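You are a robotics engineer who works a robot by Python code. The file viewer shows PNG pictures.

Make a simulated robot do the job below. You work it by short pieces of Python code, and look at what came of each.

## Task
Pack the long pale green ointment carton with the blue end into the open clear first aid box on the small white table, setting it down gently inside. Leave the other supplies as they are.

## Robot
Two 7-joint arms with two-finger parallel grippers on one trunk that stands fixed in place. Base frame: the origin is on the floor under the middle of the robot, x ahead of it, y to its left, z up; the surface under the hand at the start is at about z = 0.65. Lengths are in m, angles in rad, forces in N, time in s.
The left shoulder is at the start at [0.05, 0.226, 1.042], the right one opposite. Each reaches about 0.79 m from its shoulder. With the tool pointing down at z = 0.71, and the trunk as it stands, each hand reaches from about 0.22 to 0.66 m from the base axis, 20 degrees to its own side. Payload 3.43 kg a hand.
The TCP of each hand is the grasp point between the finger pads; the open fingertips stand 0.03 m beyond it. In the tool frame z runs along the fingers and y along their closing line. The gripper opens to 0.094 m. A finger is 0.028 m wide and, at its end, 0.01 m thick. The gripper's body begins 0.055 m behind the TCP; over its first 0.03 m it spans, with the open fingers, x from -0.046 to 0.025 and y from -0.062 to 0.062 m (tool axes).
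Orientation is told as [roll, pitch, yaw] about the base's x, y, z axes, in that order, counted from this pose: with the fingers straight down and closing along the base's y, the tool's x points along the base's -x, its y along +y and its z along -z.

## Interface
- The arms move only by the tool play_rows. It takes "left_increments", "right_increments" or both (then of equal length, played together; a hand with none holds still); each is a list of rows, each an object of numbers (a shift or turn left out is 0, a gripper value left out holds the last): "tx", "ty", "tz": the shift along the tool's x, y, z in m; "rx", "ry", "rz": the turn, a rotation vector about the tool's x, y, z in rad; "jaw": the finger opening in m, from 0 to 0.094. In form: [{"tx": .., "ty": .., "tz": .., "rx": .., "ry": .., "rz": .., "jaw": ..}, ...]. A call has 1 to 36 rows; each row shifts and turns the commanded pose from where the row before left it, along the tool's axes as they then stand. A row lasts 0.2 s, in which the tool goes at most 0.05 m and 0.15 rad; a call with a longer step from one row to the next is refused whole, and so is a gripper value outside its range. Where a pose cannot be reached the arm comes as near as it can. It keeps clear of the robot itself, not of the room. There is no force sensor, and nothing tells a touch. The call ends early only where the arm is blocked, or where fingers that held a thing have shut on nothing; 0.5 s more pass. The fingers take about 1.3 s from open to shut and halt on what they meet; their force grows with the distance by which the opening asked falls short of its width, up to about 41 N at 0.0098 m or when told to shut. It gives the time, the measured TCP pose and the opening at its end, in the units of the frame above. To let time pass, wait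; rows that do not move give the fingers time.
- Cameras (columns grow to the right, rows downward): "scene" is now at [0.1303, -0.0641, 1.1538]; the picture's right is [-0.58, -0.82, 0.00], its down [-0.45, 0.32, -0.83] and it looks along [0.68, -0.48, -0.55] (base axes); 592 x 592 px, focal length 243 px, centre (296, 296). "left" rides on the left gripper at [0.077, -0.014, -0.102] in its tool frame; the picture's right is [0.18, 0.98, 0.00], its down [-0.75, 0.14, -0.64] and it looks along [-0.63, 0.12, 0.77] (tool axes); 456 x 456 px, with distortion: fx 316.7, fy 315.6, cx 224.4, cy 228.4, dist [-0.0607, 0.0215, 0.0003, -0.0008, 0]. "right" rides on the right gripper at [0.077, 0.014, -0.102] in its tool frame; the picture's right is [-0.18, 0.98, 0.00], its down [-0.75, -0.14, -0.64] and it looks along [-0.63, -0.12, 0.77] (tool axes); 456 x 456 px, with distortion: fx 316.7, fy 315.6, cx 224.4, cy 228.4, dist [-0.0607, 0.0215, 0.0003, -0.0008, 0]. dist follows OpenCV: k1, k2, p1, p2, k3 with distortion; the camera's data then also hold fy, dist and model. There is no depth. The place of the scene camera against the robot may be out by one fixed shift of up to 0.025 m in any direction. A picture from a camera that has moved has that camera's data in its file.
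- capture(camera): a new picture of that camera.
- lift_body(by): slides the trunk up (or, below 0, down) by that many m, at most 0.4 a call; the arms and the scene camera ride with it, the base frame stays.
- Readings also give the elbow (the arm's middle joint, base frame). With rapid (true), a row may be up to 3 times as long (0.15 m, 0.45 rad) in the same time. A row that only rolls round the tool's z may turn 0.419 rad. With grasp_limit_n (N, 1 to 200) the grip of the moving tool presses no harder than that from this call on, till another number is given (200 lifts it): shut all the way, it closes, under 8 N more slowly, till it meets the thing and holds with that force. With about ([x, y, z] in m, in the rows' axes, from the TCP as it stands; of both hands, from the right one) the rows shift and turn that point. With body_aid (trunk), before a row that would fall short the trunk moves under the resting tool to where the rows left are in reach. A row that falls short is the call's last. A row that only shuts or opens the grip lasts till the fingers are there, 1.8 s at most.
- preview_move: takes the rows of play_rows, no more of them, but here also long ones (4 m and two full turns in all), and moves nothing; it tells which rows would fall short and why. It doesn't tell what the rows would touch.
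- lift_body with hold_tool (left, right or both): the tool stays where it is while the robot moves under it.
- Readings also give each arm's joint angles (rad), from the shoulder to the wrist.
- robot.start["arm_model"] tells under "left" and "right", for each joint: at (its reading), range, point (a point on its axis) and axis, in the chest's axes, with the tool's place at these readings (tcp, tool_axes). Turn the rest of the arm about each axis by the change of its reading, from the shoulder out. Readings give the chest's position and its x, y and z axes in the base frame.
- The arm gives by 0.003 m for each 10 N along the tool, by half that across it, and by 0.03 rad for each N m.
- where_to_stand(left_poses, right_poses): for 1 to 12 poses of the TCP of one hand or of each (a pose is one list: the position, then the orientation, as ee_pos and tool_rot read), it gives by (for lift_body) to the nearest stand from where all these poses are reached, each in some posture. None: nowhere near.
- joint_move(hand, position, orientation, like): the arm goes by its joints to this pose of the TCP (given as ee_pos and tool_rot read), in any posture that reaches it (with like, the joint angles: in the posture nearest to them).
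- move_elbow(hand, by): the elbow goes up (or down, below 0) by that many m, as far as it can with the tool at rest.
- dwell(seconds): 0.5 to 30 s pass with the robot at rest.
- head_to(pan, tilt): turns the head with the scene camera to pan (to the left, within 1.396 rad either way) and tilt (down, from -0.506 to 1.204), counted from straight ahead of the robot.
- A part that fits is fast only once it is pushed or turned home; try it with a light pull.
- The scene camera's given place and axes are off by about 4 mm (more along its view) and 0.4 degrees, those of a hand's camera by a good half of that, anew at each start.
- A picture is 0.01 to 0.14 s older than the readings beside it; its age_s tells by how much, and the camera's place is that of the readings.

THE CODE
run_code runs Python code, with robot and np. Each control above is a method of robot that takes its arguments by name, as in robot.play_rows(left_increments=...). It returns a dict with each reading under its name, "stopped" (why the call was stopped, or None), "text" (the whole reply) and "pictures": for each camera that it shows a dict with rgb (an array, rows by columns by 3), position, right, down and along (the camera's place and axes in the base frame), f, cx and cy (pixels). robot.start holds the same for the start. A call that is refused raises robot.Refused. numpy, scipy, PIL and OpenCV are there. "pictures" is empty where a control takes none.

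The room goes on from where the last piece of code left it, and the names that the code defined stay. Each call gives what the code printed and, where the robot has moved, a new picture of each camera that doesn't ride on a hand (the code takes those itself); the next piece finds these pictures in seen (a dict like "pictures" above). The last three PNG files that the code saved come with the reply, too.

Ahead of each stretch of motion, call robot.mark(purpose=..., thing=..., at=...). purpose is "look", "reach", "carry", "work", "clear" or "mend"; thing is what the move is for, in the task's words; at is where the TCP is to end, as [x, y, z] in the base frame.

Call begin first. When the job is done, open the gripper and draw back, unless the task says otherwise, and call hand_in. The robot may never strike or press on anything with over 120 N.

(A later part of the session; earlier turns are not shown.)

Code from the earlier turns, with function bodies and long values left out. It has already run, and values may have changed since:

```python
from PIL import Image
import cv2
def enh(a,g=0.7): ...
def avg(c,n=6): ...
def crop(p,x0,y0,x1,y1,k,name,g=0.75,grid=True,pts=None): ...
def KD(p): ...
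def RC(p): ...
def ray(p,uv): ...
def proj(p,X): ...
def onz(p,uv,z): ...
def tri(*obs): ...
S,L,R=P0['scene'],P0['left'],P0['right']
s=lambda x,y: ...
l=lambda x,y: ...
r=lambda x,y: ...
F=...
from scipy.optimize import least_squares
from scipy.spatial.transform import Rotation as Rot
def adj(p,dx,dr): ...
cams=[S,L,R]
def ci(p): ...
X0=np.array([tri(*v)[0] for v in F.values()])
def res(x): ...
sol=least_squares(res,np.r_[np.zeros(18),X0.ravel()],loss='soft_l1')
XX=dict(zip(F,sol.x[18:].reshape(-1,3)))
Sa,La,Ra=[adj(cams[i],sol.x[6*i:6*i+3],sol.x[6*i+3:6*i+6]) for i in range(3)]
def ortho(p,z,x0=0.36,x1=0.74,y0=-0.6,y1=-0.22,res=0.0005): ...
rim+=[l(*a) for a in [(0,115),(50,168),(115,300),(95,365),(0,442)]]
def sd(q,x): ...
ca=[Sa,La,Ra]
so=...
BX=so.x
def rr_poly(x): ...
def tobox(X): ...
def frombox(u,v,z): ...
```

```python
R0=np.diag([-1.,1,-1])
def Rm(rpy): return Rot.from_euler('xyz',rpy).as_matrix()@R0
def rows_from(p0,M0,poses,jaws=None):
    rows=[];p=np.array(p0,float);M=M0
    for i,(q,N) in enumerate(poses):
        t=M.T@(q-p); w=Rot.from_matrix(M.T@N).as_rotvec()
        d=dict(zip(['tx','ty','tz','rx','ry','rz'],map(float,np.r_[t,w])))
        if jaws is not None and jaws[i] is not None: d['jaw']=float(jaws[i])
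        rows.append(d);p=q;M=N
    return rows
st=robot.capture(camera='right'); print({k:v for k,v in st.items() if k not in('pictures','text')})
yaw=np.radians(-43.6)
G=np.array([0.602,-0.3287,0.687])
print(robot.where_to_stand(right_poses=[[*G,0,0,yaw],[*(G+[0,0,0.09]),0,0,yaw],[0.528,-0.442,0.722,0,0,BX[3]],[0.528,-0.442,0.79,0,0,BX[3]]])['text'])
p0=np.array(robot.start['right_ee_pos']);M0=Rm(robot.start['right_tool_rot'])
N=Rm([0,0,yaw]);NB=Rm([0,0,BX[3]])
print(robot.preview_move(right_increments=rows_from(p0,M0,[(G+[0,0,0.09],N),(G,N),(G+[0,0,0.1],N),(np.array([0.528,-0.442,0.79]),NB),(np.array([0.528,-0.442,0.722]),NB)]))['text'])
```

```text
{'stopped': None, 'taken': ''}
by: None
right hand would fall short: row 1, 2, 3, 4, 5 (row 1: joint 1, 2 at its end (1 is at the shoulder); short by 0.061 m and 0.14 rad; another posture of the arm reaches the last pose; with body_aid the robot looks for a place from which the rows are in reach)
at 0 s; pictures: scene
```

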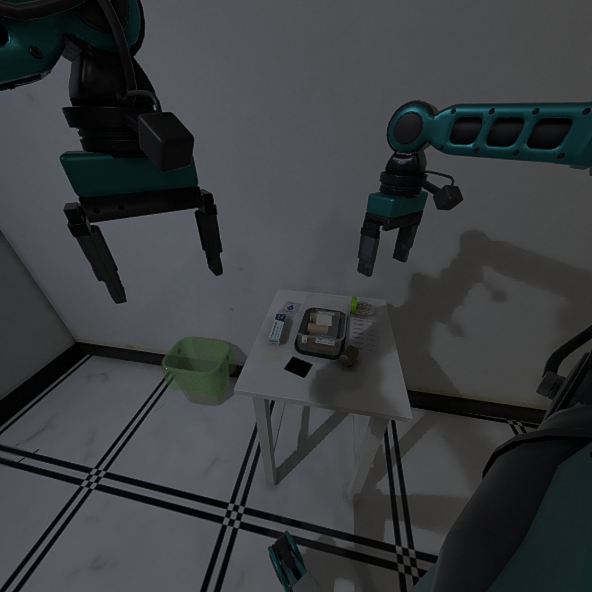

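```python
AM=robot.start['arm_model']['right']
at=np.array(AM['at']);rg=np.array(AM['range']);PT=np.array(AM['point']);AX=np.array(AM['axis']);AX/=np.linalg.norm(AX,axis=1)[:,None]
TA=np.array(AM['tool_axes']).T; u_,_,vt_=np.linalg.svd(TA);TA=u_@vt_
def fk(q,cz=1.0411,full=False):
    M=np.eye(3);t=np.zeros(3);pts=[]
    for i in range(7):
        pts.append(M@PT[i]+t+[0,0,cz])
        Ri=Rot.from_rotvec(AX[i]*(q[i]-at[i])).as_matrix()
        t=t+M@(PT[i]-Ri@PT[i]);M=M@Ri
    p=M@np.array(AM['tcp'])+t+[0,0,cz]
    return (p,M@TA,np.array(pts)) if full else (p,M@TA)
def ik(p,N,q0,cz=1.0411,w=0.003):
    def f(q):
        a,B=fk(q,cz); return np.r_[a-p,0.3*Rot.from_matrix(B@N.T).as_rotvec(),w*(q-q0)]
    o=least_squares(f,np.clip(q0,rg[:,0]+.021,rg[:,1]-.021),bounds=(rg[:,0]+.02,rg[:,1]-.02))
    return o.x,np.linalg.norm(o.fun[:6])
for q4 in [0.035,0.2,0.4,0.6,0.8,1.0]:
    q=at.copy();q[3]=q4;pp=fk(q,full=True)[2];print(q4,np.linalg.norm(pp[5]-pp[1]))
for cz in [1.0411,0.98]:
  for tilt in [0,10,15,20,25]:
    N=Rm([0,-np.radians(tilt),yaw]);NB=Rm([0,-np.radians(tilt),BX[3]])
    q=at.copy();print(cz,tilt,N[:,2])
    for p,M in [(G+[0,0,0.09],N),(G,N),(np.array([0.528,-0.442,0.78]),NB),(np.array([0.528,-0.442,0.722]),NB)]:
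        q,e=ik(p,M,q,cz);print('   ',q.round(2),round(e,4),fk(q,cz,True)[2][3].round(2))
```

```text
0.035 0.5984071925022887
0.2 0.598805912704345
0.4 0.5938315134163291
0.6 0.5829253815090316
0.8 0.5661965816460134
1.0 0.5438124215677147
1.0411 0 [ 0.  0. -1.]
    [-1.13  2.55  0.51  1.25  2.26 -0.93  1.01] 0.0566 [ 0.29 -0.39  1.13]
    [-1.13  2.55  0.36  1.4   2.28 -0.67  1.03] 0.1038 [ 0.29 -0.39  1.13]
    [-1.13  2.51  0.23  1.11  2.56 -0.94  0.72] 0.0002 [ 0.28 -0.4   1.13]
    [-1.13  2.55  0.1   1.25  2.65 -0.72  0.69] 0.0308 [ 0.29 -0.39  1.13]
1.0411 10 [ 0.1258 -0.1198 -0.9848]
    [-1.13  2.55  0.54  1.32  2.01 -0.85  1.21] 0.0446 [ 0.29 -0.39  1.13]
    [-1.13  2.55  0.37  1.46  1.98 -0.6   1.3 ] 0.0945 [ 0.29 -0.39  1.13]
    [-1.09  2.4   0.38  1.3   2.08 -0.84  1.06] 0.0 [ 0.26 -0.43  1.13]
    [-1.13  2.55  0.13  1.32  2.36 -0.58  0.96] 0.0163 [ 0.29 -0.39  1.13]
1.0411 15 [ 0.1874 -0.1785 -0.9659]
    [-1.13  2.55  0.55  1.37  1.87 -0.83  1.33] 0.0403 [ 0.29 -0.39  1.13]
    [-1.13  2.55  0.38  1.49  1.81 -0.59  1.45] 0.0918 [ 0.29 -0.39  1.13]
    [-1.06  2.39  0.37  1.38  1.91 -0.79  1.21] 0.0 [ 0.26 -0.43  1.14]
    [-1.13  2.55  0.14  1.37  2.14 -0.53  1.16] 0.0112 [ 0.29 -0.39  1.13]
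1.0411 20 [ 0.2477 -0.2359 -0.9397]
    [-1.13  2.55  0.55  1.41  1.72 -0.81  1.46] 0.0375 [ 0.29 -0.39  1.14]
    [-1.13  2.55  0.38  1.53  1.62 -0.58  1.61] 0.0904 [ 0.29 -0.39  1.13]
    [-1.04  2.39  0.35  1.45  1.74 -0.75  1.38] 0.0 [ 0.25 -0.43  1.14]
    [-1.13  2.55  0.15  1.42  1.89 -0.49  1.4 ] 0.008 [ 0.29 -0.39  1.13]
1.0411 25 [ 0.306  -0.2914 -0.9063]
    [-1.13  2.55  0.56  1.46  1.56 -0.81  1.6 ] 0.036 [ 0.29 -0.39  1.14]
    [-1.13  2.55  0.38  1.56  1.44 -0.6   1.77] 0.0904 [ 0.29 -0.39  1.13]
    [-1.02  2.4   0.32  1.52  1.57 -0.72  1.56] 0.0 [ 0.25 -0.43  1.14]
    [-1.13  2.55  0.16  1.47  1.61 -0.49  1.68] 0.0067 [ 0.29 -0.39  1.13]
0.98 0 [ 0.  0. -1.]
    [-1.13  2.55  0.65  1.14  2.22 -1.13  1.  ] 0.0345 [ 0.29 -0.39  1.08]
    [-1.13  2.55  0.46  1.3   2.27 -0.84  1.02] 0.07 [ 0.29 -0.39  1.07]
    [-1.03  2.4   0.42  1.14  2.31 -1.13  0.83] 0.0 [ 0.26 -0.42  1.08]
    [-1.13  2.49  0.27  1.11  2.5  -0.96  0.74] 0.0001 [ 0.28 -0.41  1.07]
0.98 10 [ 0.1258 -0.1198 -0.9848]
    [-1.13  2.55  0.68  1.22  2.   -1.06  1.17] 0.0208 [ 0.29 -0.39  1.08]
    [-1.13  2.55  0.48  1.37  2.01 -0.76  1.24] 0.0588 [ 0.29 -0.39  1.07]
    [-0.95  2.36  0.42  1.33  2.05 -0.99  1.05] 0.0 [ 0.24 -0.43  1.09]
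    [-1.09  2.37  0.42  1.3   2.03 -0.87  1.07] 0.0 [ 0.26 -0.43  1.07]
0.98 15 [ 0.1874 -0.1785 -0.9659]
    [-1.13  2.55  0.69  1.26  1.87 -1.03  1.26] 0.0155 [ 0.29 -0.39  1.08]
    [-1.13  2.55  0.49  1.41  1.86 -0.74  1.37] 0.0551 [ 0.29 -0.39  1.07]
    [-0.92  2.34  0.41  1.41  1.9  -0.95  1.18] 0.0 [ 0.23 -0.44  1.1 ]
    [-1.07  2.36  0.41  1.38  1.87 -0.82  1.22] 0.0 [ 0.25 -0.43  1.07]
0.98 20 [ 0.2477 -0.2359 -0.9397]
    [-1.13  2.55  0.7   1.31  1.75 -1.01  1.37] 0.0115 [ 0.29 -0.39  1.08]
    [-1.13  2.55  0.49  1.45  1.69 -0.73  1.51] 0.0528 [ 0.29 -0.39  1.07]
    [-0.9   2.33  0.4   1.49  1.75 -0.91  1.31] 0.0 [ 0.23 -0.44  1.1 ]
    [-1.05  2.35  0.4   1.46  1.7  -0.79  1.38] 0.0 [ 0.25 -0.44  1.07]
0.98 25 [ 0.306  -0.2914 -0.9063]
    [-1.13  2.55  0.7   1.37  1.61 -1.    1.49] 0.0088 [ 0.29 -0.39  1.08]
    [-1.13  2.55  0.49  1.5   1.53 -0.73  1.66] 0.0518 [ 0.29 -0.39  1.07]
    [-0.89  2.32  0.39  1.56  1.6  -0.89  1.45] 0.0 [ 0.23 -0.44  1.1 ]
    [-1.04  2.35  0.39  1.52  1.52 -0.77  1.55] 0.0 [ 0.25 -0.44  1.08]
at 0 s; pictures: none, as the robot has not moved
```

```python
rng=np.random.default_rng(0)
for cz in [1.0411,0.99]:
  for tilt in [0,8,15]:
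    N=Rm([0,-np.radians(tilt),yaw]);NB=Rm([0,-np.radians(tilt),BX[3]])
    q=np.array([1.0,0.6,-0.8,0.8,1.2,-1.4,0.3]);print(cz,tilt)
    best=[]
    for k in range(14):
        qq,e=ik(G+[0,0,0.09],N,rng.uniform(rg[:,0],rg[:,1]),cz,w=1e-4)
        if e<1e-3:
            for j in range(3): qq,e=ik(G+[0,0,0.09],N,qq+0.5*(at-qq),cz,w=3e-3)
            if e<1e-3: best.append((np.linalg.norm(qq-at),qq))
    best.sort(key=lambda a:a[0])
    print([ (round(a,2),b.round(2)) for a,b in best[:3]])
    if not best: continue
    q=best[0][1]
    for p,M in [(G+[0,0,0.09],N),(G,N),(np.array([0.528,-0.442,0.78]),NB),(np.array([0.528,-0.442,0.722]),NB)]:
        q,e=ik(p,M,q,cz);print('   ',q.round(2),round(e,4),fk(q,cz,True)[2][3].round(2))
for tilt in [0,5,10,15,20]:
    t=-np.radians(tilt)
    print(tilt,robot.where_to_stand(right_poses=[[*G,0,t,yaw],[*(G+[0,0,0.09]),0,t,yaw],[0.528,-0.442,0.722,0,t,BX[3]],[0.528,-0.442,0.79,0,t,BX[3]]])['text'])
```

```text
1.0411 0
[(np.float64(2.71), array([ 1.14,  0.45, -0.71,  0.8 ,  0.83, -1.72,  0.87])), (np.float64(2.71), array([ 1.14,  0.45, -0.7 ,  0.8 ,  0.82, -1.72,  0.87])), (np.float64(2.71), array([ 1.11,  0.42, -0.6 ,  0.8 ,  0.73, -1.74,  0.85]))]
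    [ 1.14  0.45 -0.71  0.8   0.83 -1.72  0.87] 0.0 [ 0.31 -0.35  0.94]
    [ 1.07  0.37 -0.73  0.57  0.8  -1.48  0.79] 0.0001 [ 0.31 -0.32  0.92]
    [ 0.93  0.79 -0.59  1.11  0.95 -1.77  0.87] 0.0001 [ 0.24 -0.43  0.92]
    [ 0.86  0.76 -0.6   1.03  0.93 -1.64  0.84] 0.0 [ 0.23 -0.43  0.9 ]
1.0411 8
[(np.float64(2.64), array([ 1.04,  0.48, -0.65,  0.99,  0.7 , -1.7 ,  0.95])), (np.float64(2.64), array([ 1.04,  0.48, -0.65,  0.99,  0.69, -1.7 ,  0.94])), (np.float64(2.64), array([ 1.04,  0.48, -0.65,  0.99,  0.69, -1.71,  0.94]))]
    [ 1.04  0.48 -0.65  0.99  0.7  -1.7   0.95] 0.0 [ 0.3  -0.36  0.92]
    [ 0.96  0.42 -0.68  0.82  0.66 -1.48  0.91] 0.0 [ 0.29 -0.34  0.89]
    [ 0.83  0.81 -0.51  1.26  0.83 -1.74  0.93] 0.0 [ 0.22 -0.44  0.91]
    [ 0.75  0.77 -0.53  1.19  0.8  -1.6   0.91] 0.0 [ 0.22 -0.43  0.89]
1.0411 15
[(np.float64(2.62), array([ 0.99,  0.51, -0.67,  1.12,  0.62, -1.67,  1.01])), (np.float64(2.62), array([ 1.  ,  0.53, -0.71,  1.12,  0.66, -1.66,  1.03])), (np.float64(2.62), array([ 0.99,  0.51, -0.66,  1.12,  0.61, -1.67,  1.01]))]
    [ 0.99  0.51 -0.67  1.12  0.62 -1.67  1.01] 0.0 [ 0.29 -0.36  0.91]
    [ 0.89  0.46 -0.71  0.96  0.58 -1.45  1.  ] 0.0 [ 0.28 -0.35  0.88]
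    [ 0.78  0.84 -0.53  1.38  0.77 -1.67  1.  ] 0.0 [ 0.21 -0.45  0.9 ]
    [ 0.7   0.81 -0.56  1.31  0.73 -1.54  1.  ] 0.0 [ 0.2  -0.44  0.89]
0.99 0
[(np.float64(2.72), array([ 1.21,  0.47, -0.7 ,  0.84,  0.84, -1.82,  0.89])), (np.float64(2.72), array([ 1.22,  0.48, -0.74,  0.84,  0.88, -1.81,  0.9 ])), (np.float64(2.72), array([ 1.23,  0.49, -0.76,  0.84,  0.9 , -1.8 ,  0.91]))]
    [ 1.21  0.47 -0.7   0.84  0.84 -1.82  0.89] 0.0 [ 0.31 -0.35  0.91]
    [ 1.1   0.43 -0.72  0.73  0.82 -1.62  0.85] 0.0 [ 0.31 -0.34  0.87]
    [ 1.02  0.81 -0.57  1.14  0.96 -1.89  0.88] 0.0001 [ 0.24 -0.44  0.89]
    [ 0.92  0.79 -0.58  1.1   0.95 -1.76  0.87] 0.0 [ 0.24 -0.43  0.87]
0.99 8
[(np.float64(2.65), array([ 1.13,  0.51, -0.68,  1.03,  0.75, -1.8 ,  0.96])), (np.float64(2.65), array([ 1.13,  0.5 , -0.66,  1.03,  0.74, -1.8 ,  0.96])), (np.float64(2.65), array([ 1.12,  0.49, -0.65,  1.03,  0.72, -1.81,  0.95]))]
    [ 1.13  0.51 -0.68  1.03  0.75 -1.8   0.96] 0.0 [ 0.3  -0.36  0.89]
    [ 1.01  0.48 -0.71  0.94  0.72 -1.6   0.95] 0.0 [ 0.29 -0.35  0.86]
    [ 0.94  0.84 -0.55  1.29  0.88 -1.83  0.94] 0.0 [ 0.23 -0.44  0.88]
    [ 0.84  0.82 -0.56  1.26  0.86 -1.7   0.94] 0.0 [ 0.22 -0.44  0.86]
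0.99 15
[(np.float64(2.62), array([ 1.08,  0.53, -0.68,  1.16,  0.66, -1.77,  1.02])), (np.float64(2.62), array([ 1.09,  0.54, -0.7 ,  1.16,  0.69, -1.76,  1.03])), (np.float64(2.62), array([ 1.07,  0.52, -0.66,  1.16,  0.65, -1.78,  1.01]))]
    [ 1.08  0.53 -0.68  1.16  0.66 -1.77  1.02] 0.0 [ 0.29 -0.37  0.88]
    [ 0.95  0.5  -0.71  1.07  0.62 -1.57  1.02] 0.0 [ 0.28 -0.36  0.84]
    [ 0.88  0.86 -0.53  1.41  0.8  -1.79  0.99] 0.0 [ 0.22 -0.45  0.87]
    [ 0.77  0.85 -0.55  1.37  0.77 -1.65  1.  ] 0.0 [ 0.21 -0.45  0.85]
0 by: None
5 by: None
10 by: 0.0
15 by: 0.0
20 by: 0.0
at 0 s; pictures: scene
```

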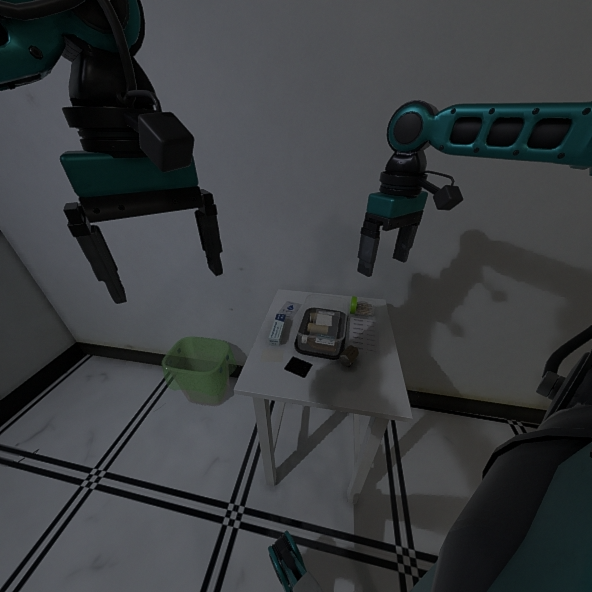

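```python
tl=-np.radians(12)
N=Rm([0,tl,yaw]); dirc=np.array([np.cos(yaw),np.sin(yaw),0])
Gt=np.array([0.602,-0.3287,0.688])-0.004*dirc
PG=Gt-0.09*N[:,2]
qg,e=ik(PG,N,np.array([1.0,0.5,-0.67,1.1,0.65,-1.68,1.0]));print(PG,qg,e)
for a in np.linspace(0,1,11):
    p,M,pp=fk(at+a*(qg-at),full=True);print(round(a,1),p.round(3),M[:,2].round(2),'elbow',pp[3].round(2),'wrist',pp[5].round(2))
# table corners and wall
for uv in [(278,289),(385.5,299),(412.5,417),(234,389)]: print(onz(Sa,uv,0.651))
for uv in [(100,354),(160,364),(420,408),(540,424)]: print('wall',onz(Sa,uv,0.0))
```

```text
[ 0.5856 -0.313   0.776 ] [ 0.9595  0.5174 -0.6604  1.1958  0.6628 -1.7305  1.0535] 1.039345997498745e-05
0.0 [ 0.367 -0.43   0.975] [ 0. -0. -1.] elbow [ 0.08 -0.51  1.15] wrist [ 0.37 -0.43  1.17]
0.1 [ 0.371 -0.471  0.956] [ 0.06  0.02 -1.  ] elbow [ 0.07 -0.52  1.11] wrist [ 0.36 -0.47  1.15]
0.2 [ 0.376 -0.502  0.927] [ 0.1   0.03 -0.99] elbow [ 0.07 -0.53  1.07] wrist [ 0.36 -0.51  1.12]
0.3 [ 0.386 -0.519  0.892] [ 0.12  0.05 -0.99] elbow [ 0.07 -0.53  1.02] wrist [ 0.36 -0.53  1.08]
0.4 [ 0.401 -0.522  0.854] [ 0.12  0.07 -0.99] elbow [ 0.09 -0.52  0.98] wrist [ 0.38 -0.53  1.04]
0.5 [ 0.422 -0.511  0.818] [ 0.11  0.07 -0.99] elbow [ 0.11 -0.51  0.95] wrist [ 0.4  -0.53  1.01]
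0.6 [ 0.449 -0.488  0.787] [ 0.1   0.07 -0.99] elbow [ 0.14 -0.49  0.92] wrist [ 0.43 -0.5   0.98]
0.7 [ 0.482 -0.454  0.766] [ 0.09  0.05 -0.99] elbow [ 0.17 -0.47  0.9 ] wrist [ 0.46 -0.46  0.96]
0.8 [ 0.516 -0.412  0.756] [ 0.09  0.01 -1.  ] elbow [ 0.21 -0.44  0.89] wrist [ 0.5  -0.41  0.95]
0.9 [ 0.552 -0.365  0.76 ] [ 0.11 -0.06 -0.99] elbow [ 0.25 -0.4   0.89] wrist [ 0.53 -0.35  0.95]
1.0 [ 0.586 -0.313  0.776] [ 0.15 -0.14 -0.98] elbow [ 0.28 -0.37  0.9 ] wrist [ 0.56 -0.29  0.96]
[ 0.8151 -0.4623  0.651 ]
[ 0.529  -0.7478  0.651 ]
[ 0.2109 -0.4231  0.651 ]
[ 0.4946 -0.1409  0.651 ]
wall [1.7066 0.3288 0.    ]
wall [1.4021 0.0371 0.    ]
wall [ 0.3345 -0.9802  0.    ]
wall [-0.0451 -1.3744  0.    ]
at 0 s; pictures: none, as the robot has not moved
```

```python
PG=Gt-0.135*N[:,2]
qg,e=ik(PG,N,np.array([1.0,0.6,-0.75,1.1,0.75,-1.68,1.05]));print(PG,qg,e)
zs=[fk(at+a*(qg-at))[0][2] for a in np.linspace(0,1,21)];print(min(zs))
assert min(zs)>0.785
def show(r): print({k:v for k,v in r.items() if k.startswith('right') or k in('t','stopped','chest position')})
robot.mark(purpose='reach',thing='ointment carton',at=[float(v) for v in Gt])
rr=robot.joint_move(hand='right',position=[float(v) for v in PG],orientation=[0,float(tl),float(yaw)],like=[float(v) for v in qg]);show(rr)
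R1=avg('right');crop(R1,0,0,456,456,2,'r.png',grid=False)
```

```text
[ 0.5788 -0.3066  0.82  ] [ 1.0503  0.5716 -0.7397  1.2745  0.7735 -1.808   1.1229] 1.3570322917273883e-05
0.7897793261660349
{'stopped': None, 't': 3.2, 'right_ee_pos': [0.5786, -0.3059, 0.8195], 'right_tool_rot': [0.0, -0.207, -0.761], 'right_width': 0.0939, 'right_joint angles': [1.042, 0.564, -0.726, 1.271, 0.761, -1.812, 1.115], 'right_elbow': [0.289, -0.3776, 0.9246], 'chest position': [-0.0006, -0.0003, 1.0422]}
at 3 s; pictures: scene, r.png
```

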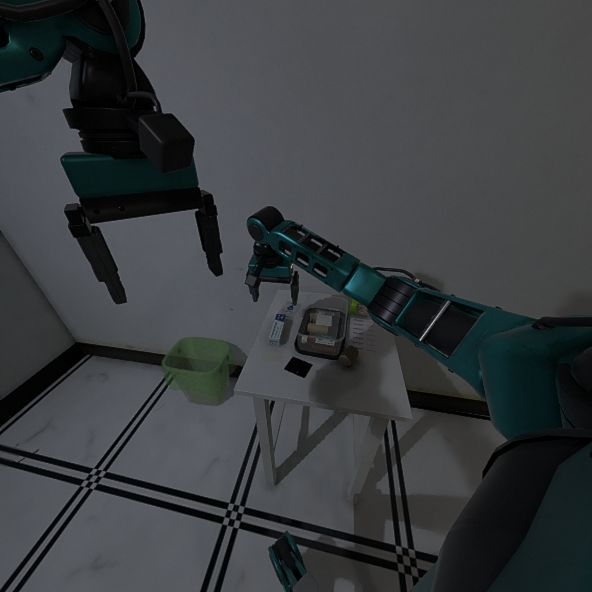

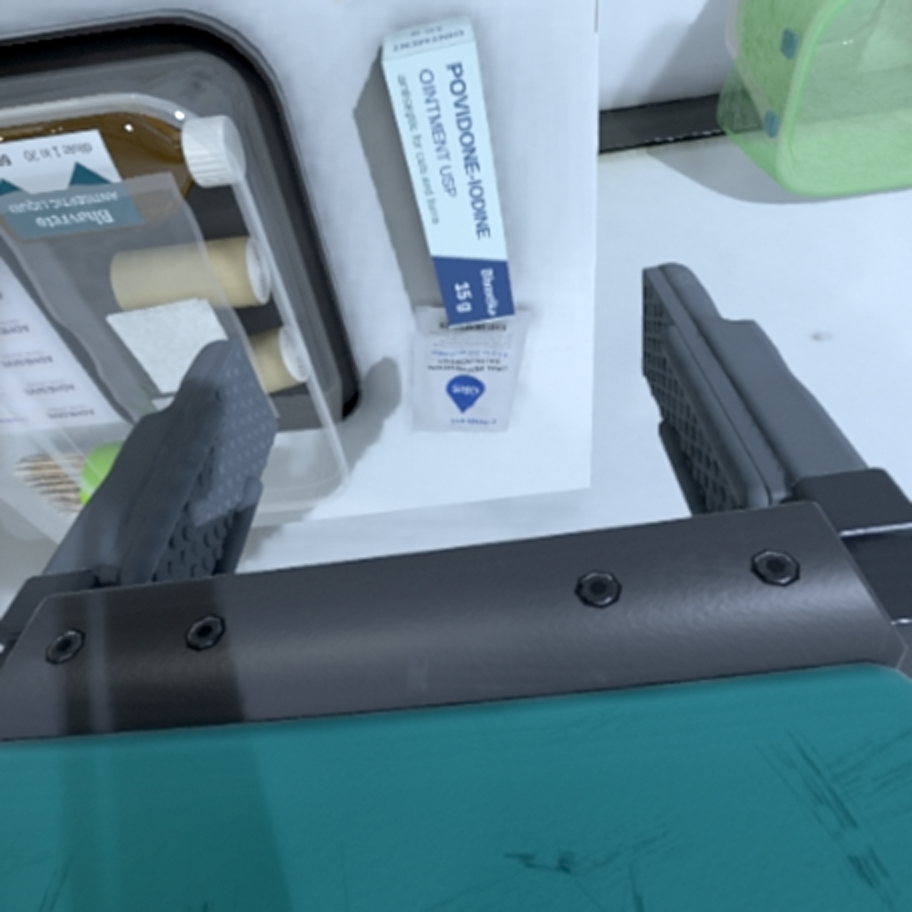

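```python
crop(R1,170,0,280,180,6,'a.png',g=1.3)
crop(R1,0,30,180,230,5,'b.png',g=0.9,pts=[(proj(R1,rr_poly(BX)),(255,0,0))]+[(proj(R1,XX[k]),(255,0,0)) for k in XX])
```

```text
at 3 s; pictures: a.png, b.png
```

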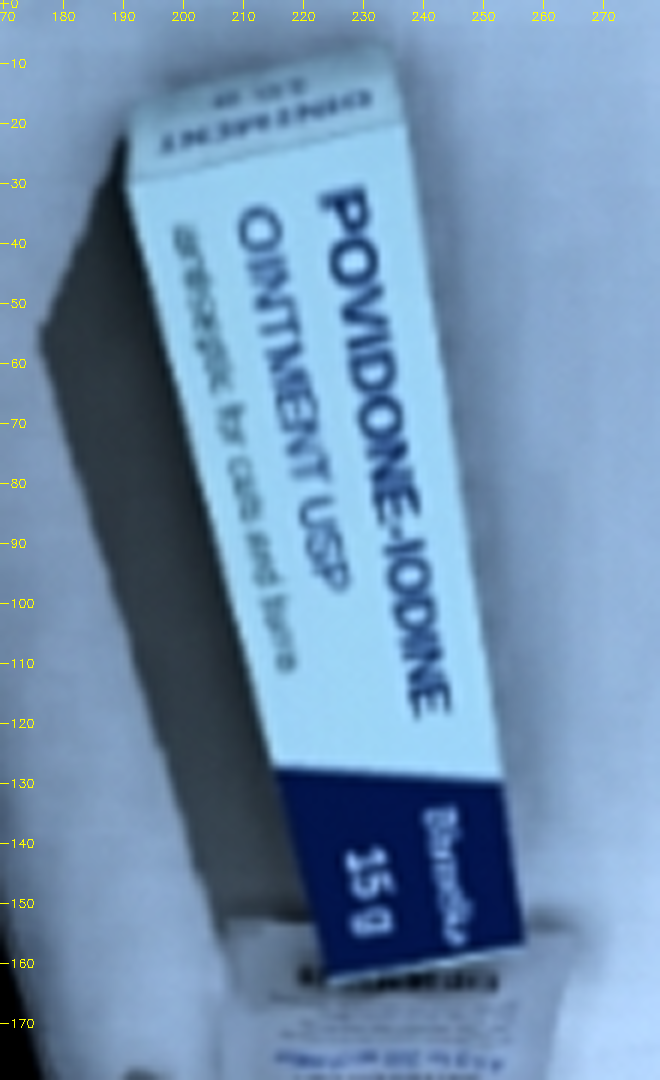

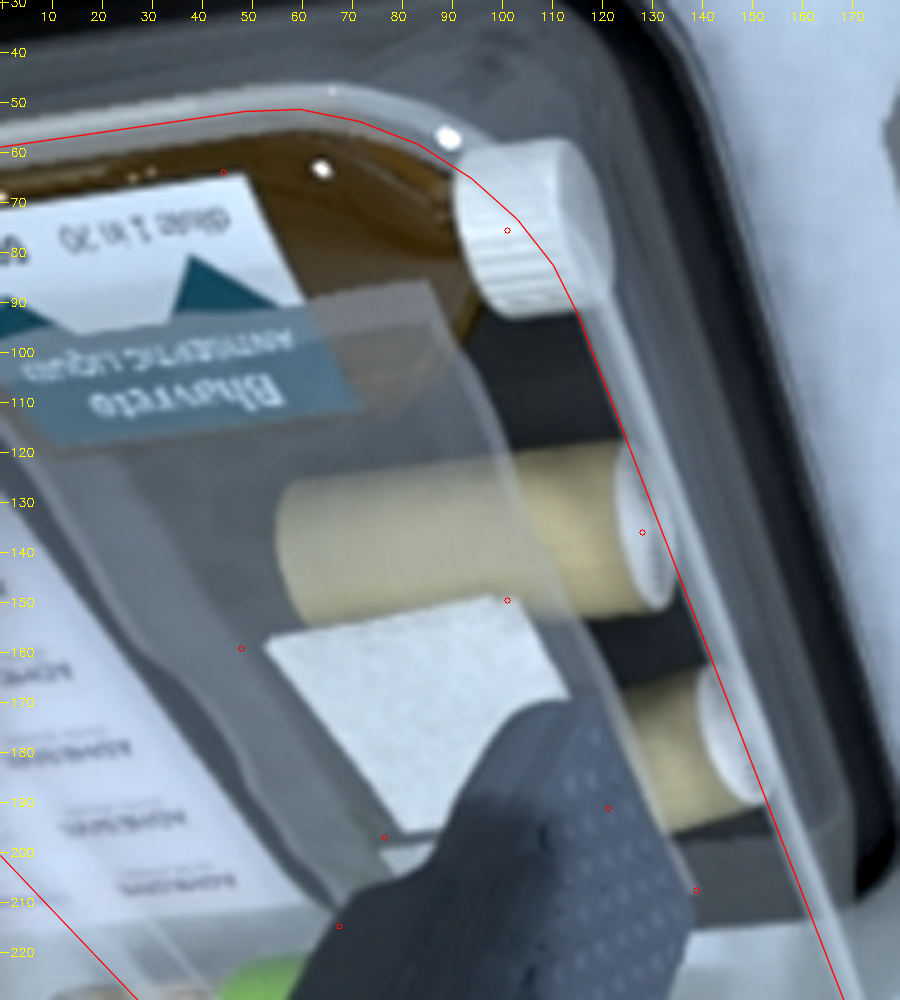

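```python
a_=lambda x,y:(R1,(170+x/6-.5,y/6-.5))
b_=lambda x,y:(R1,(x/5-.5,30+y/5-.5))
F2={k:list(v) for k,v in F.items()}
for k,o in {'blue far-left':a_(526,943),'blue far-right':a_(327,978),'blue/green left':a_(502,781),'blue/green right':a_(273,765),'near-left top':a_(406,122),'near-right top':a_(125,186),'label b':b_(246,173),'gauze3':b_(264,642),'gauze4':b_(517,593),'gauze2':b_(402,832)}.items(): F2[k].append(o)
F2['pack near left']=[r(680,460),b_(430,281)]
F2['tri tip']=[r(603,365),b_(192,254)]
F2['label c']=[r(580,457),b_(366,406)]
cams=[S,L,R,R1]
X0=np.array([tri(*v)[0] for v in F2.values()])
def res2(x):
    cc=[adj(cams[i],x[6*i:6*i+3],x[6*i+3:6*i+6]) for i in range(4)]
    X=x[24:].reshape(-1,3); o=[]
    for Xi,v in zip(X,F2.values()):
        for p,uv in v: o+=list((proj(cc[ci(p)],Xi)[0]-uv)/0.4)
    o+=list(x[:3]/0.015)+list(x[3:6]/0.005)
    for i in (1,2,3): o+=list(x[6*i:6*i+3]/0.0015)+list(x[6*i+3:6*i+6]/0.003)
    return np.array(o)
sol2=least_squares(res2,np.r_[np.zeros(24),X0.ravel()],loss='soft_l1')
print(sol2.x[:24].reshape(4,6),np.std(sol2.fun))
X2=dict(zip(F2,sol2.x[24:].reshape(-1,3)))
for k,v in X2.items(): print(k,v,tobox(v))
zt=np.mean([X2[k][2] for k in list(X2)[:6]])
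C=np.array([onz(R1,F2[k][-1][1],zt) for k in ['blue far-left','blue far-right','near-right top','near-left top']])
d=(C[0]+C[1]-C[2]-C[3])/2
print(zt,C.mean(0),np.linalg.norm(d),np.degrees(np.arctan2(d[1],d[0])),np.linalg.norm(C[0]-C[1]),np.linalg.norm(C[2]-C[3]))
for z in [0.648,0.65,0.652,0.654,0.656]:
    q=proj(R1,[[*C[2][:2],z],[*C[3][:2],z]]);print(z,(q+.5-[170,0]).ravel()*6)
```

```text
[[-0.0114  0.0122 -0.0049 -0.0023  0.0024  0.0018]
 [ 0.001   0.0003 -0.0005  0.0021 -0.0005  0.0027]
 [-0.0005 -0.0002  0.0003 -0.0002 -0.0003  0.0001]
 [-0.0003 -0.0002  0.0003 -0.0001 -0.0003 -0.0022]] 0.693970197893244
blue far-left [ 0.6582 -0.3581  0.6756] [0.0244 0.1525 0.6756]
blue far-right [ 0.6364 -0.3795  0.6769] [0.0258 0.122  0.6769]
blue/green left [ 0.6372 -0.3386  0.6748] [-0.0041  0.1499  0.6748]
blue/green right [ 0.6092 -0.3547  0.6751] [-0.0109  0.1183  0.6751]
near-left top [ 0.5758 -0.2807  0.671 ] [-0.0882  0.1428  0.671 ]
near-right top [ 0.5537 -0.303   0.6739] [-0.0864  0.1115  0.6739]
blister a [ 0.4782 -0.2694  0.6493] [-0.1618  0.0777  0.6493]
blister b [ 0.5009 -0.3133  0.6464] [-0.1139  0.0653  0.6464]
blister c [ 0.4476 -0.3381  0.6478] [-0.1311  0.0091  0.6478]
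blister d [ 0.425  -0.2953  0.6485] [-0.178   0.0209  0.6485]
cap [ 0.5184 -0.3651  0.6711] [-0.0637  0.0437  0.6711]
gauze1 [ 0.5735 -0.4569  0.6833] [0.0414 0.0235 0.6833]
gauze2 [ 0.5401 -0.4877  0.6841] [ 0.0421 -0.0219  0.6841]
gauze3 [ 0.5062 -0.455   0.6828] [-0.0049 -0.0254  0.6828]
gauze4 [ 0.5394 -0.4219  0.6813] [-0.0074  0.0215  0.6813]
label a [ 0.4454 -0.4094  0.6777] [-0.0795 -0.0402  0.6777]
label b [ 0.4834 -0.375   0.6787] [-0.0797  0.0111  0.6787]
pack far right [ 0.5405 -0.5219  0.6822] [ 0.0678 -0.0445  0.6822]
pack far left [ 0.5979 -0.4711  0.6816] [0.0683 0.0322 0.6816]
drop [ 0.6843 -0.4292  0.6533] [0.0948 0.1245 0.6533]
roll end [ 0.5559 -0.4056  0.6684] [-0.0086  0.0447  0.6684]
pack near left [ 0.5097 -0.3727  0.6847] [-0.0639  0.0322  0.6847]
tri tip [ 0.4801 -0.3907  0.6799] [-0.0703 -0.0018  0.6799]
label c [ 0.5076 -0.4003  0.6809] [-0.0447  0.0122  0.6809]
0.6745555387402717 [ 0.6067 -0.3302  0.6746] 0.1149233445279118 -42.93387799741259 0.030976179822198885 0.03126255862311371
0.648 [132.4284 103.1108 391.4993  42.7722]
0.65 [131.9092 108.9041 392.5119  48.3032]
0.652 [131.3838 114.7658 393.5366  53.9004]
0.654 [130.8522 120.6969 394.5736  59.565 ]
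0.656 [130.3142 126.6988 395.6231  65.2982]
at 3 s; pictures: none, as the robot has not moved
```

```python
from scipy.spatial.transform import Slerp
def ease(a): return a*a*(3-2*a)
def line(p0,M0,p1,M1,n):
    sl=Slerp([0,1],Rot.from_matrix([M0,M1]))
    return [(p0+(p1-p0)*ease(a),sl(ease(a)).as_matrix()) for a in np.arange(1,n+1)/n]
N0=N.copy()
yaw2=np.radians(-43.0); N=Rm([0,tl,yaw2]); dirc=np.array([np.cos(yaw2),np.sin(yaw2),0])
CC=np.array([0.6063,-0.3301,0.675])
Gt=np.r_[CC[:2],0.686]-0.004*dirc
n=9
rows=rows_from(PG,N0,line(PG,N0,Gt,N,n),[0.085,0.076,0.067,0.058]+[None]*5)
pv=robot.preview_move(right_increments=rows)['text'];print(pv)
assert 'would fall short' not in pv
robot.mark(purpose='reach',thing='ointment carton',at=[float(v) for v in Gt])
rr=robot.play_rows(right_increments=rows);show(rr)
assert rr['stopped'] is None and np.linalg.norm(np.array(rr['right_ee_pos'])-Gt)<0.004
rr=robot.play_rows(right_increments=[{'jaw':0.0}],grasp_limit_n=10);show(rr);rgp=rr
R2=avg('right');crop(R2,0,0,456,456,2,'r.png',grid=False,g=1)
```

```text
every row is in reach
{'stopped': None, 't': 5.4, 'right_ee_pos': [0.6028, -0.3269, 0.6863], 'right_tool_rot': [-0.003, -0.208, -0.753], 'right_width': 0.058, 'right_joint angles': [0.944, 0.452, -0.763, 0.888, 0.668, -1.44, 0.974], 'right_elbow': [0.2855, -0.3456, 0.8921], "right joints allow a turn about the tool's z of": [2.618, -4.014], 'chest position': [-0.0007, -0.0003, 1.0422]}
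{'stopped': None, 't': 7.8, 'right_ee_pos': [0.6029, -0.3257, 0.6863], 'right_tool_rot': [-0.002, -0.213, -0.752], 'right_width': 0.03, 'right_joint angles': [0.939, 0.457, -0.763, 0.902, 0.665, -1.44, 0.981], 'right_elbow': [0.2832, -0.3458, 0.8877], "right joints allow a turn about the tool's z of": [2.618, -4.014], 'chest position': [-0.0007, -0.0003, 1.0422]}
at 8 s; pictures: scene, r.png
```

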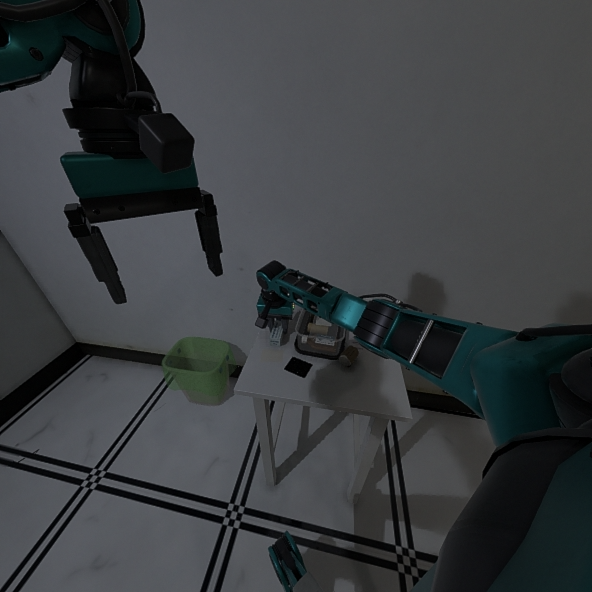

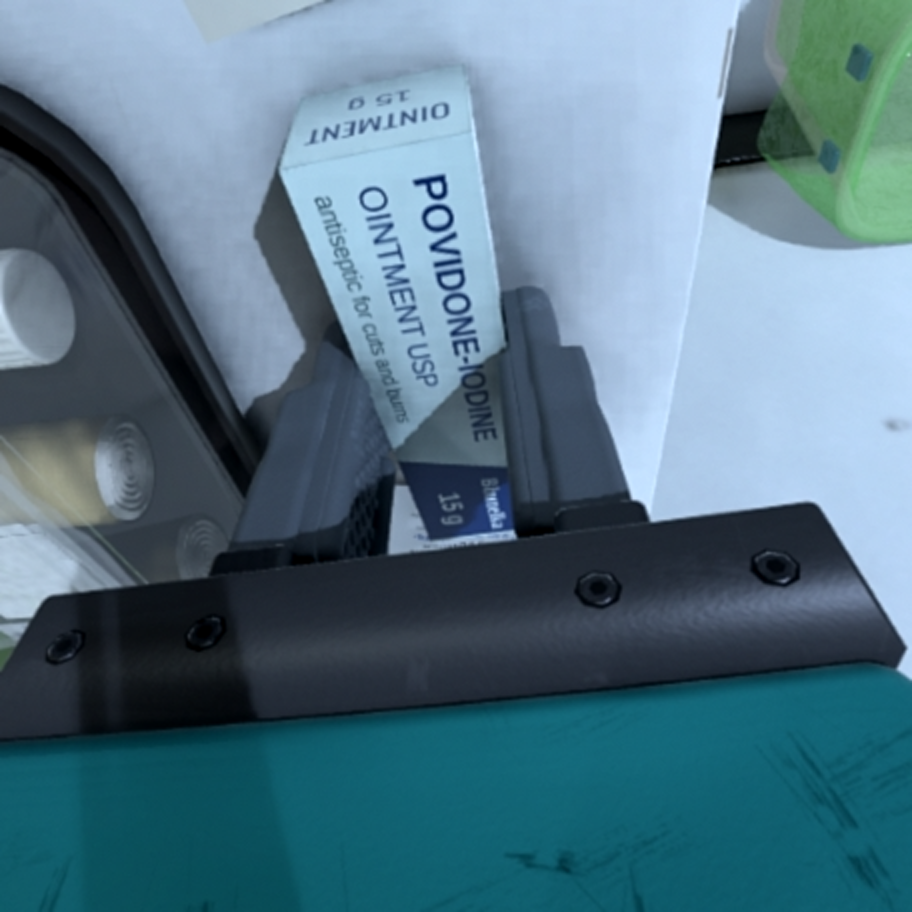

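```python
yb=BX[3]; NB=Rm([0,tl,yb]); dirb=np.array([np.cos(yb),np.sin(yb),0])
PL=frombox(-0.009,0.005,0.721)-0.004*dirb
AB=PL.copy();AB[2]=0.768
def bez(Pc,t):
    Pc=np.array(Pc)
    while len(Pc)>1: Pc=Pc[:-1]*(1-t)+Pc[1:]*t
    return Pc[0]
ctrl=[Gt,Gt+[0,0,0.07],Gt+[0,0,0.125],AB+[0,0,0.05],AB]
tt=np.linspace(0,1,400);pp=np.array([bez(ctrl,t) for t in tt]);ss=np.r_[0,np.cumsum(np.linalg.norm(np.diff(pp,axis=0),axis=1))]
n=15;sl=Slerp([0,1],Rot.from_matrix([N,NB]));poses=[]
for a in np.arange(1,n+1)/n:
    p=bez(ctrl,np.interp(ease(a)*ss[-1],ss,tt)); f=min(1,np.linalg.norm((p-Gt)[:2])/np.linalg.norm((AB-Gt)[:2]))
    poses.append((p,sl(f).as_matrix())); b=tobox(p); print(b,'bottom',round(p[2]-0.037,3))
    assert not(0.035<b[1]<0.10) or p[2]-0.037>0.738
rows=rows_from(Gt,N,poses)
pv=robot.preview_move(right_increments=rows)['text'];print(pv)
assert 'would fall short' not in pv
robot.mark(purpose='carry',thing='ointment carton',at=[float(v) for v in PL])
rr=robot.play_rows(right_increments=rows);show(rr)
R3=avg('right');crop(R3,0,0,456,300,3,'r.png',grid=False,g=1,pts=[(proj(R3,rr_poly(BX)),(255,0,0))])
S3=avg('scene');crop(S3,255,255,385,385,7,'s.png')
```

```text
[-0.0351  0.1322  0.6888] bottom 0.652
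[-0.0351  0.1322  0.6968] bottom 0.66
[-0.035   0.1319  0.7091] bottom 0.672
[-0.0348  0.1308  0.7249] bottom 0.688
[-0.0342  0.1273  0.7432] bottom 0.706
[-0.0329  0.1196  0.7622] bottom 0.725
[-0.0305  0.1061  0.779 ] bottom 0.742
[-0.0274  0.0877  0.7909] bottom 0.754
[-0.0238  0.0672  0.7971] bottom 0.76
[-0.0203  0.047   0.7983] bottom 0.761
[-0.0172  0.0289  0.795 ] bottom 0.758
[-0.0148  0.0151  0.7878] bottom 0.751
[-0.0134  0.0074  0.7784] bottom 0.741
[-0.013   0.0052  0.7708] bottom 0.734
[-0.013  0.005  0.768] bottom 0.731
every row is in reach
{'stopped': 'stopped in row 10 (right hand): the held thing left the tool; the commanded pose is now the measured one', 't': 10.0, 'right_ee_pos': [0.5554, -0.3859, 0.7976], 'right_tool_rot': [0.004, -0.207, -0.801], 'right_width': 0.0197, 'right_joint angles': [0.934, 0.731, -0.653, 1.302, 0.805, -1.733, 1.033], 'right_elbow': [0.2455, -0.4189, 0.9167], "right joints allow a turn about the tool's z of": [2.967, -4.189], 'chest position': [-0.0007, -0.0003, 1.0426]}
at 11 s; pictures: scene, r.png, s.png
```

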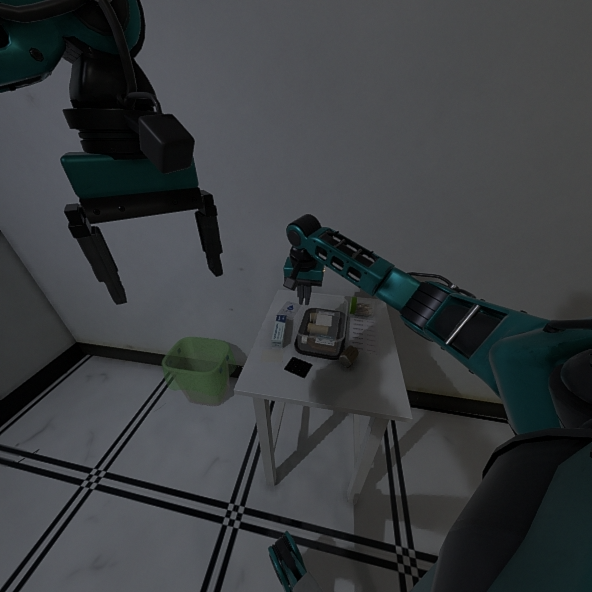

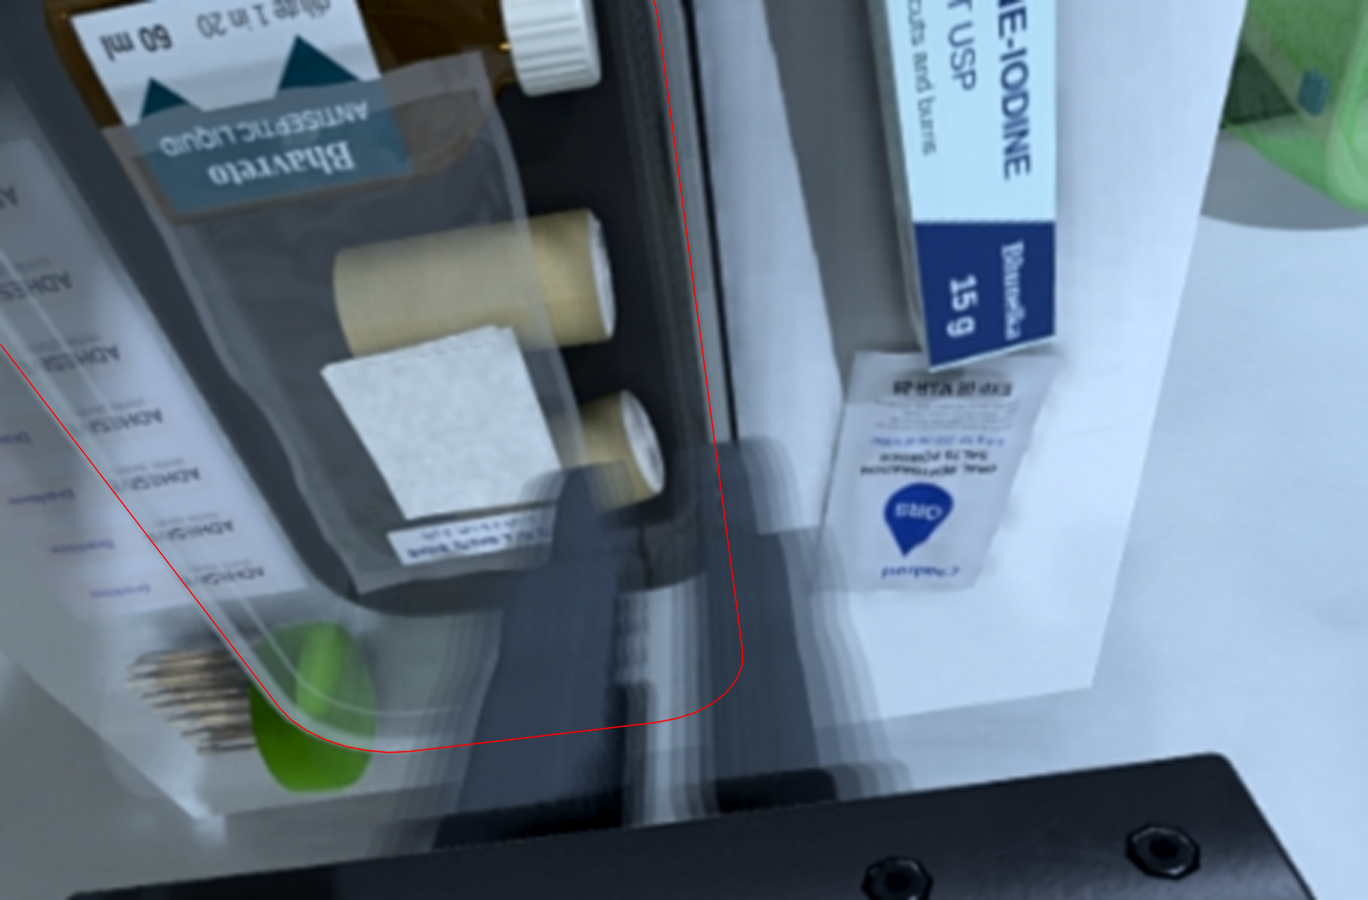

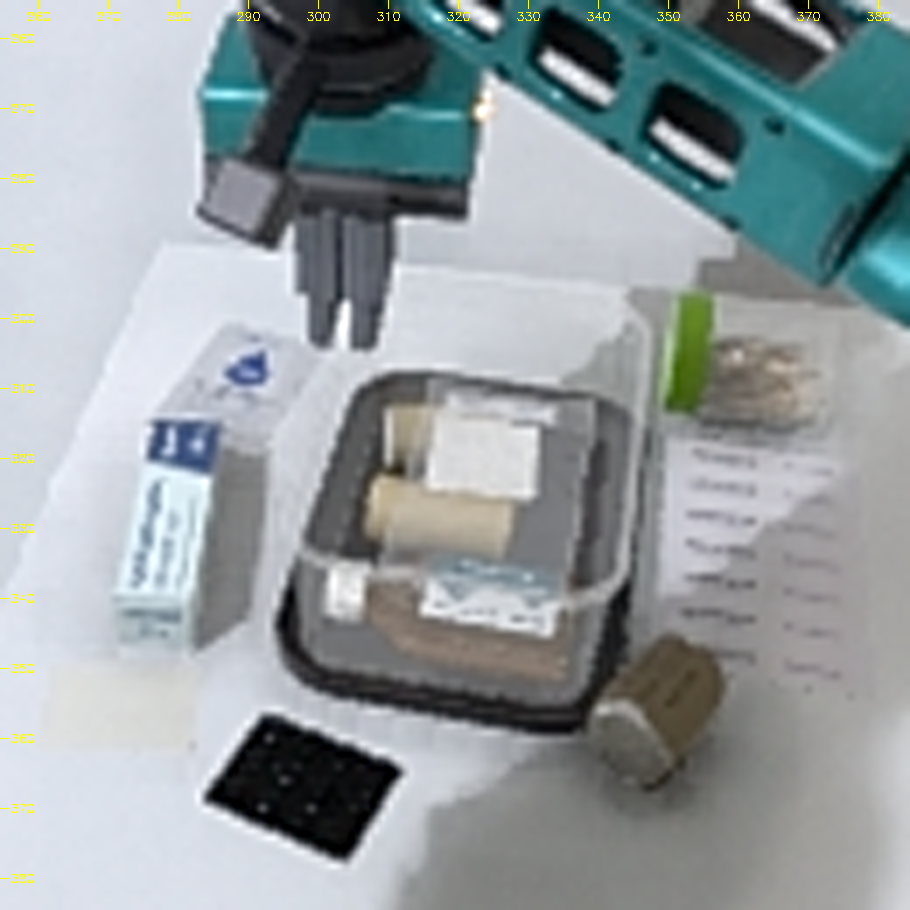

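```python
print(rr['text']);print(rgp['text'])
R3=avg('right');crop(R3,0,0,456,300,3,'r.png',grid=False,g=0.8,pts=[(proj(R3,np.array(rr['right_ee_pos'])+np.array([[x,0,z] for x,z in [(-.014,0.03),(.014,.03),(.014,0),(-.014,0)]])@Rm(rr['right_tool_rot']).T),(255,0,0))])
S3=avg('scene');crop(S3,260,275,330,360,12,'s.png')
L3=avg('left');crop(L3,0,60,130,200,7,'l.png')
```

```text
t: 10.0
left_ee_pos: [0.4035, -0.0703, 1.0419]
left_tool_rot: [0.002, -0.001, 0.0]
left_width: 0.094
left_joint angles: [1.869, -0.019, -1.312, 1.309, -1.333, 1.883, -1.737]
left_elbow: [0.3362, 0.2011, 1.1362]
right_ee_pos: [0.5554, -0.3859, 0.7976]
right_tool_rot: [0.004, -0.207, -0.801]
right_width: 0.0197
right_joint angles: [0.934, 0.731, -0.653, 1.302, 0.805, -1.733, 1.033]
right_elbow: [0.2455, -0.4189, 0.9167]
right joints allow a turn about the tool's z of: [2.967, -4.189]
trunk travel left (down, up): [-0.07, 0.196]
chest position: [-0.0007, -0.0003, 1.0426]
chest axes: [[1.0, 0.0001, 0.0], [-0.0001, 1.0, 0.0], [0.0, 0.0, 1.0]]
head pan, tilt: [-0.618, 0.583]
stopped in row 10 (right hand): the held thing left the tool; the commanded pose is now the measured one
t: 7.8
left_ee_pos: [0.4035, -0.0703, 1.042]
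left_tool_rot: [0.002, -0.001, 0.0]
left_width: 0.094
left_joint angles: [1.871, -0.019, -1.312, 1.309, -1.333, 1.883, -1.737]
left_elbow: [0.3362, 0.2011, 1.1362]
right_ee_pos: [0.6029, -0.3257, 0.6863]
right_tool_rot: [-0.002, -0.213, -0.752]
right_width: 0.03
right_joint angles: [0.939, 0.457, -0.763, 0.902, 0.665, -1.44, 0.981]
right_elbow: [0.2832, -0.3458, 0.8877]
right joints allow a turn about the tool's z of: [2.618, -4.014]
trunk travel left (down, up): [-0.069, 0.197]
chest position: [-0.0007, -0.0003, 1.0422]
chest axes: [[1.0, 0.0, 0.0001], [0.0, 1.0, 0.0], [-0.0001, 0.0, 1.0]]
head pan, tilt: [-0.618, 0.583]
at 11 s; pictures: r.png, s.png, l.png
```

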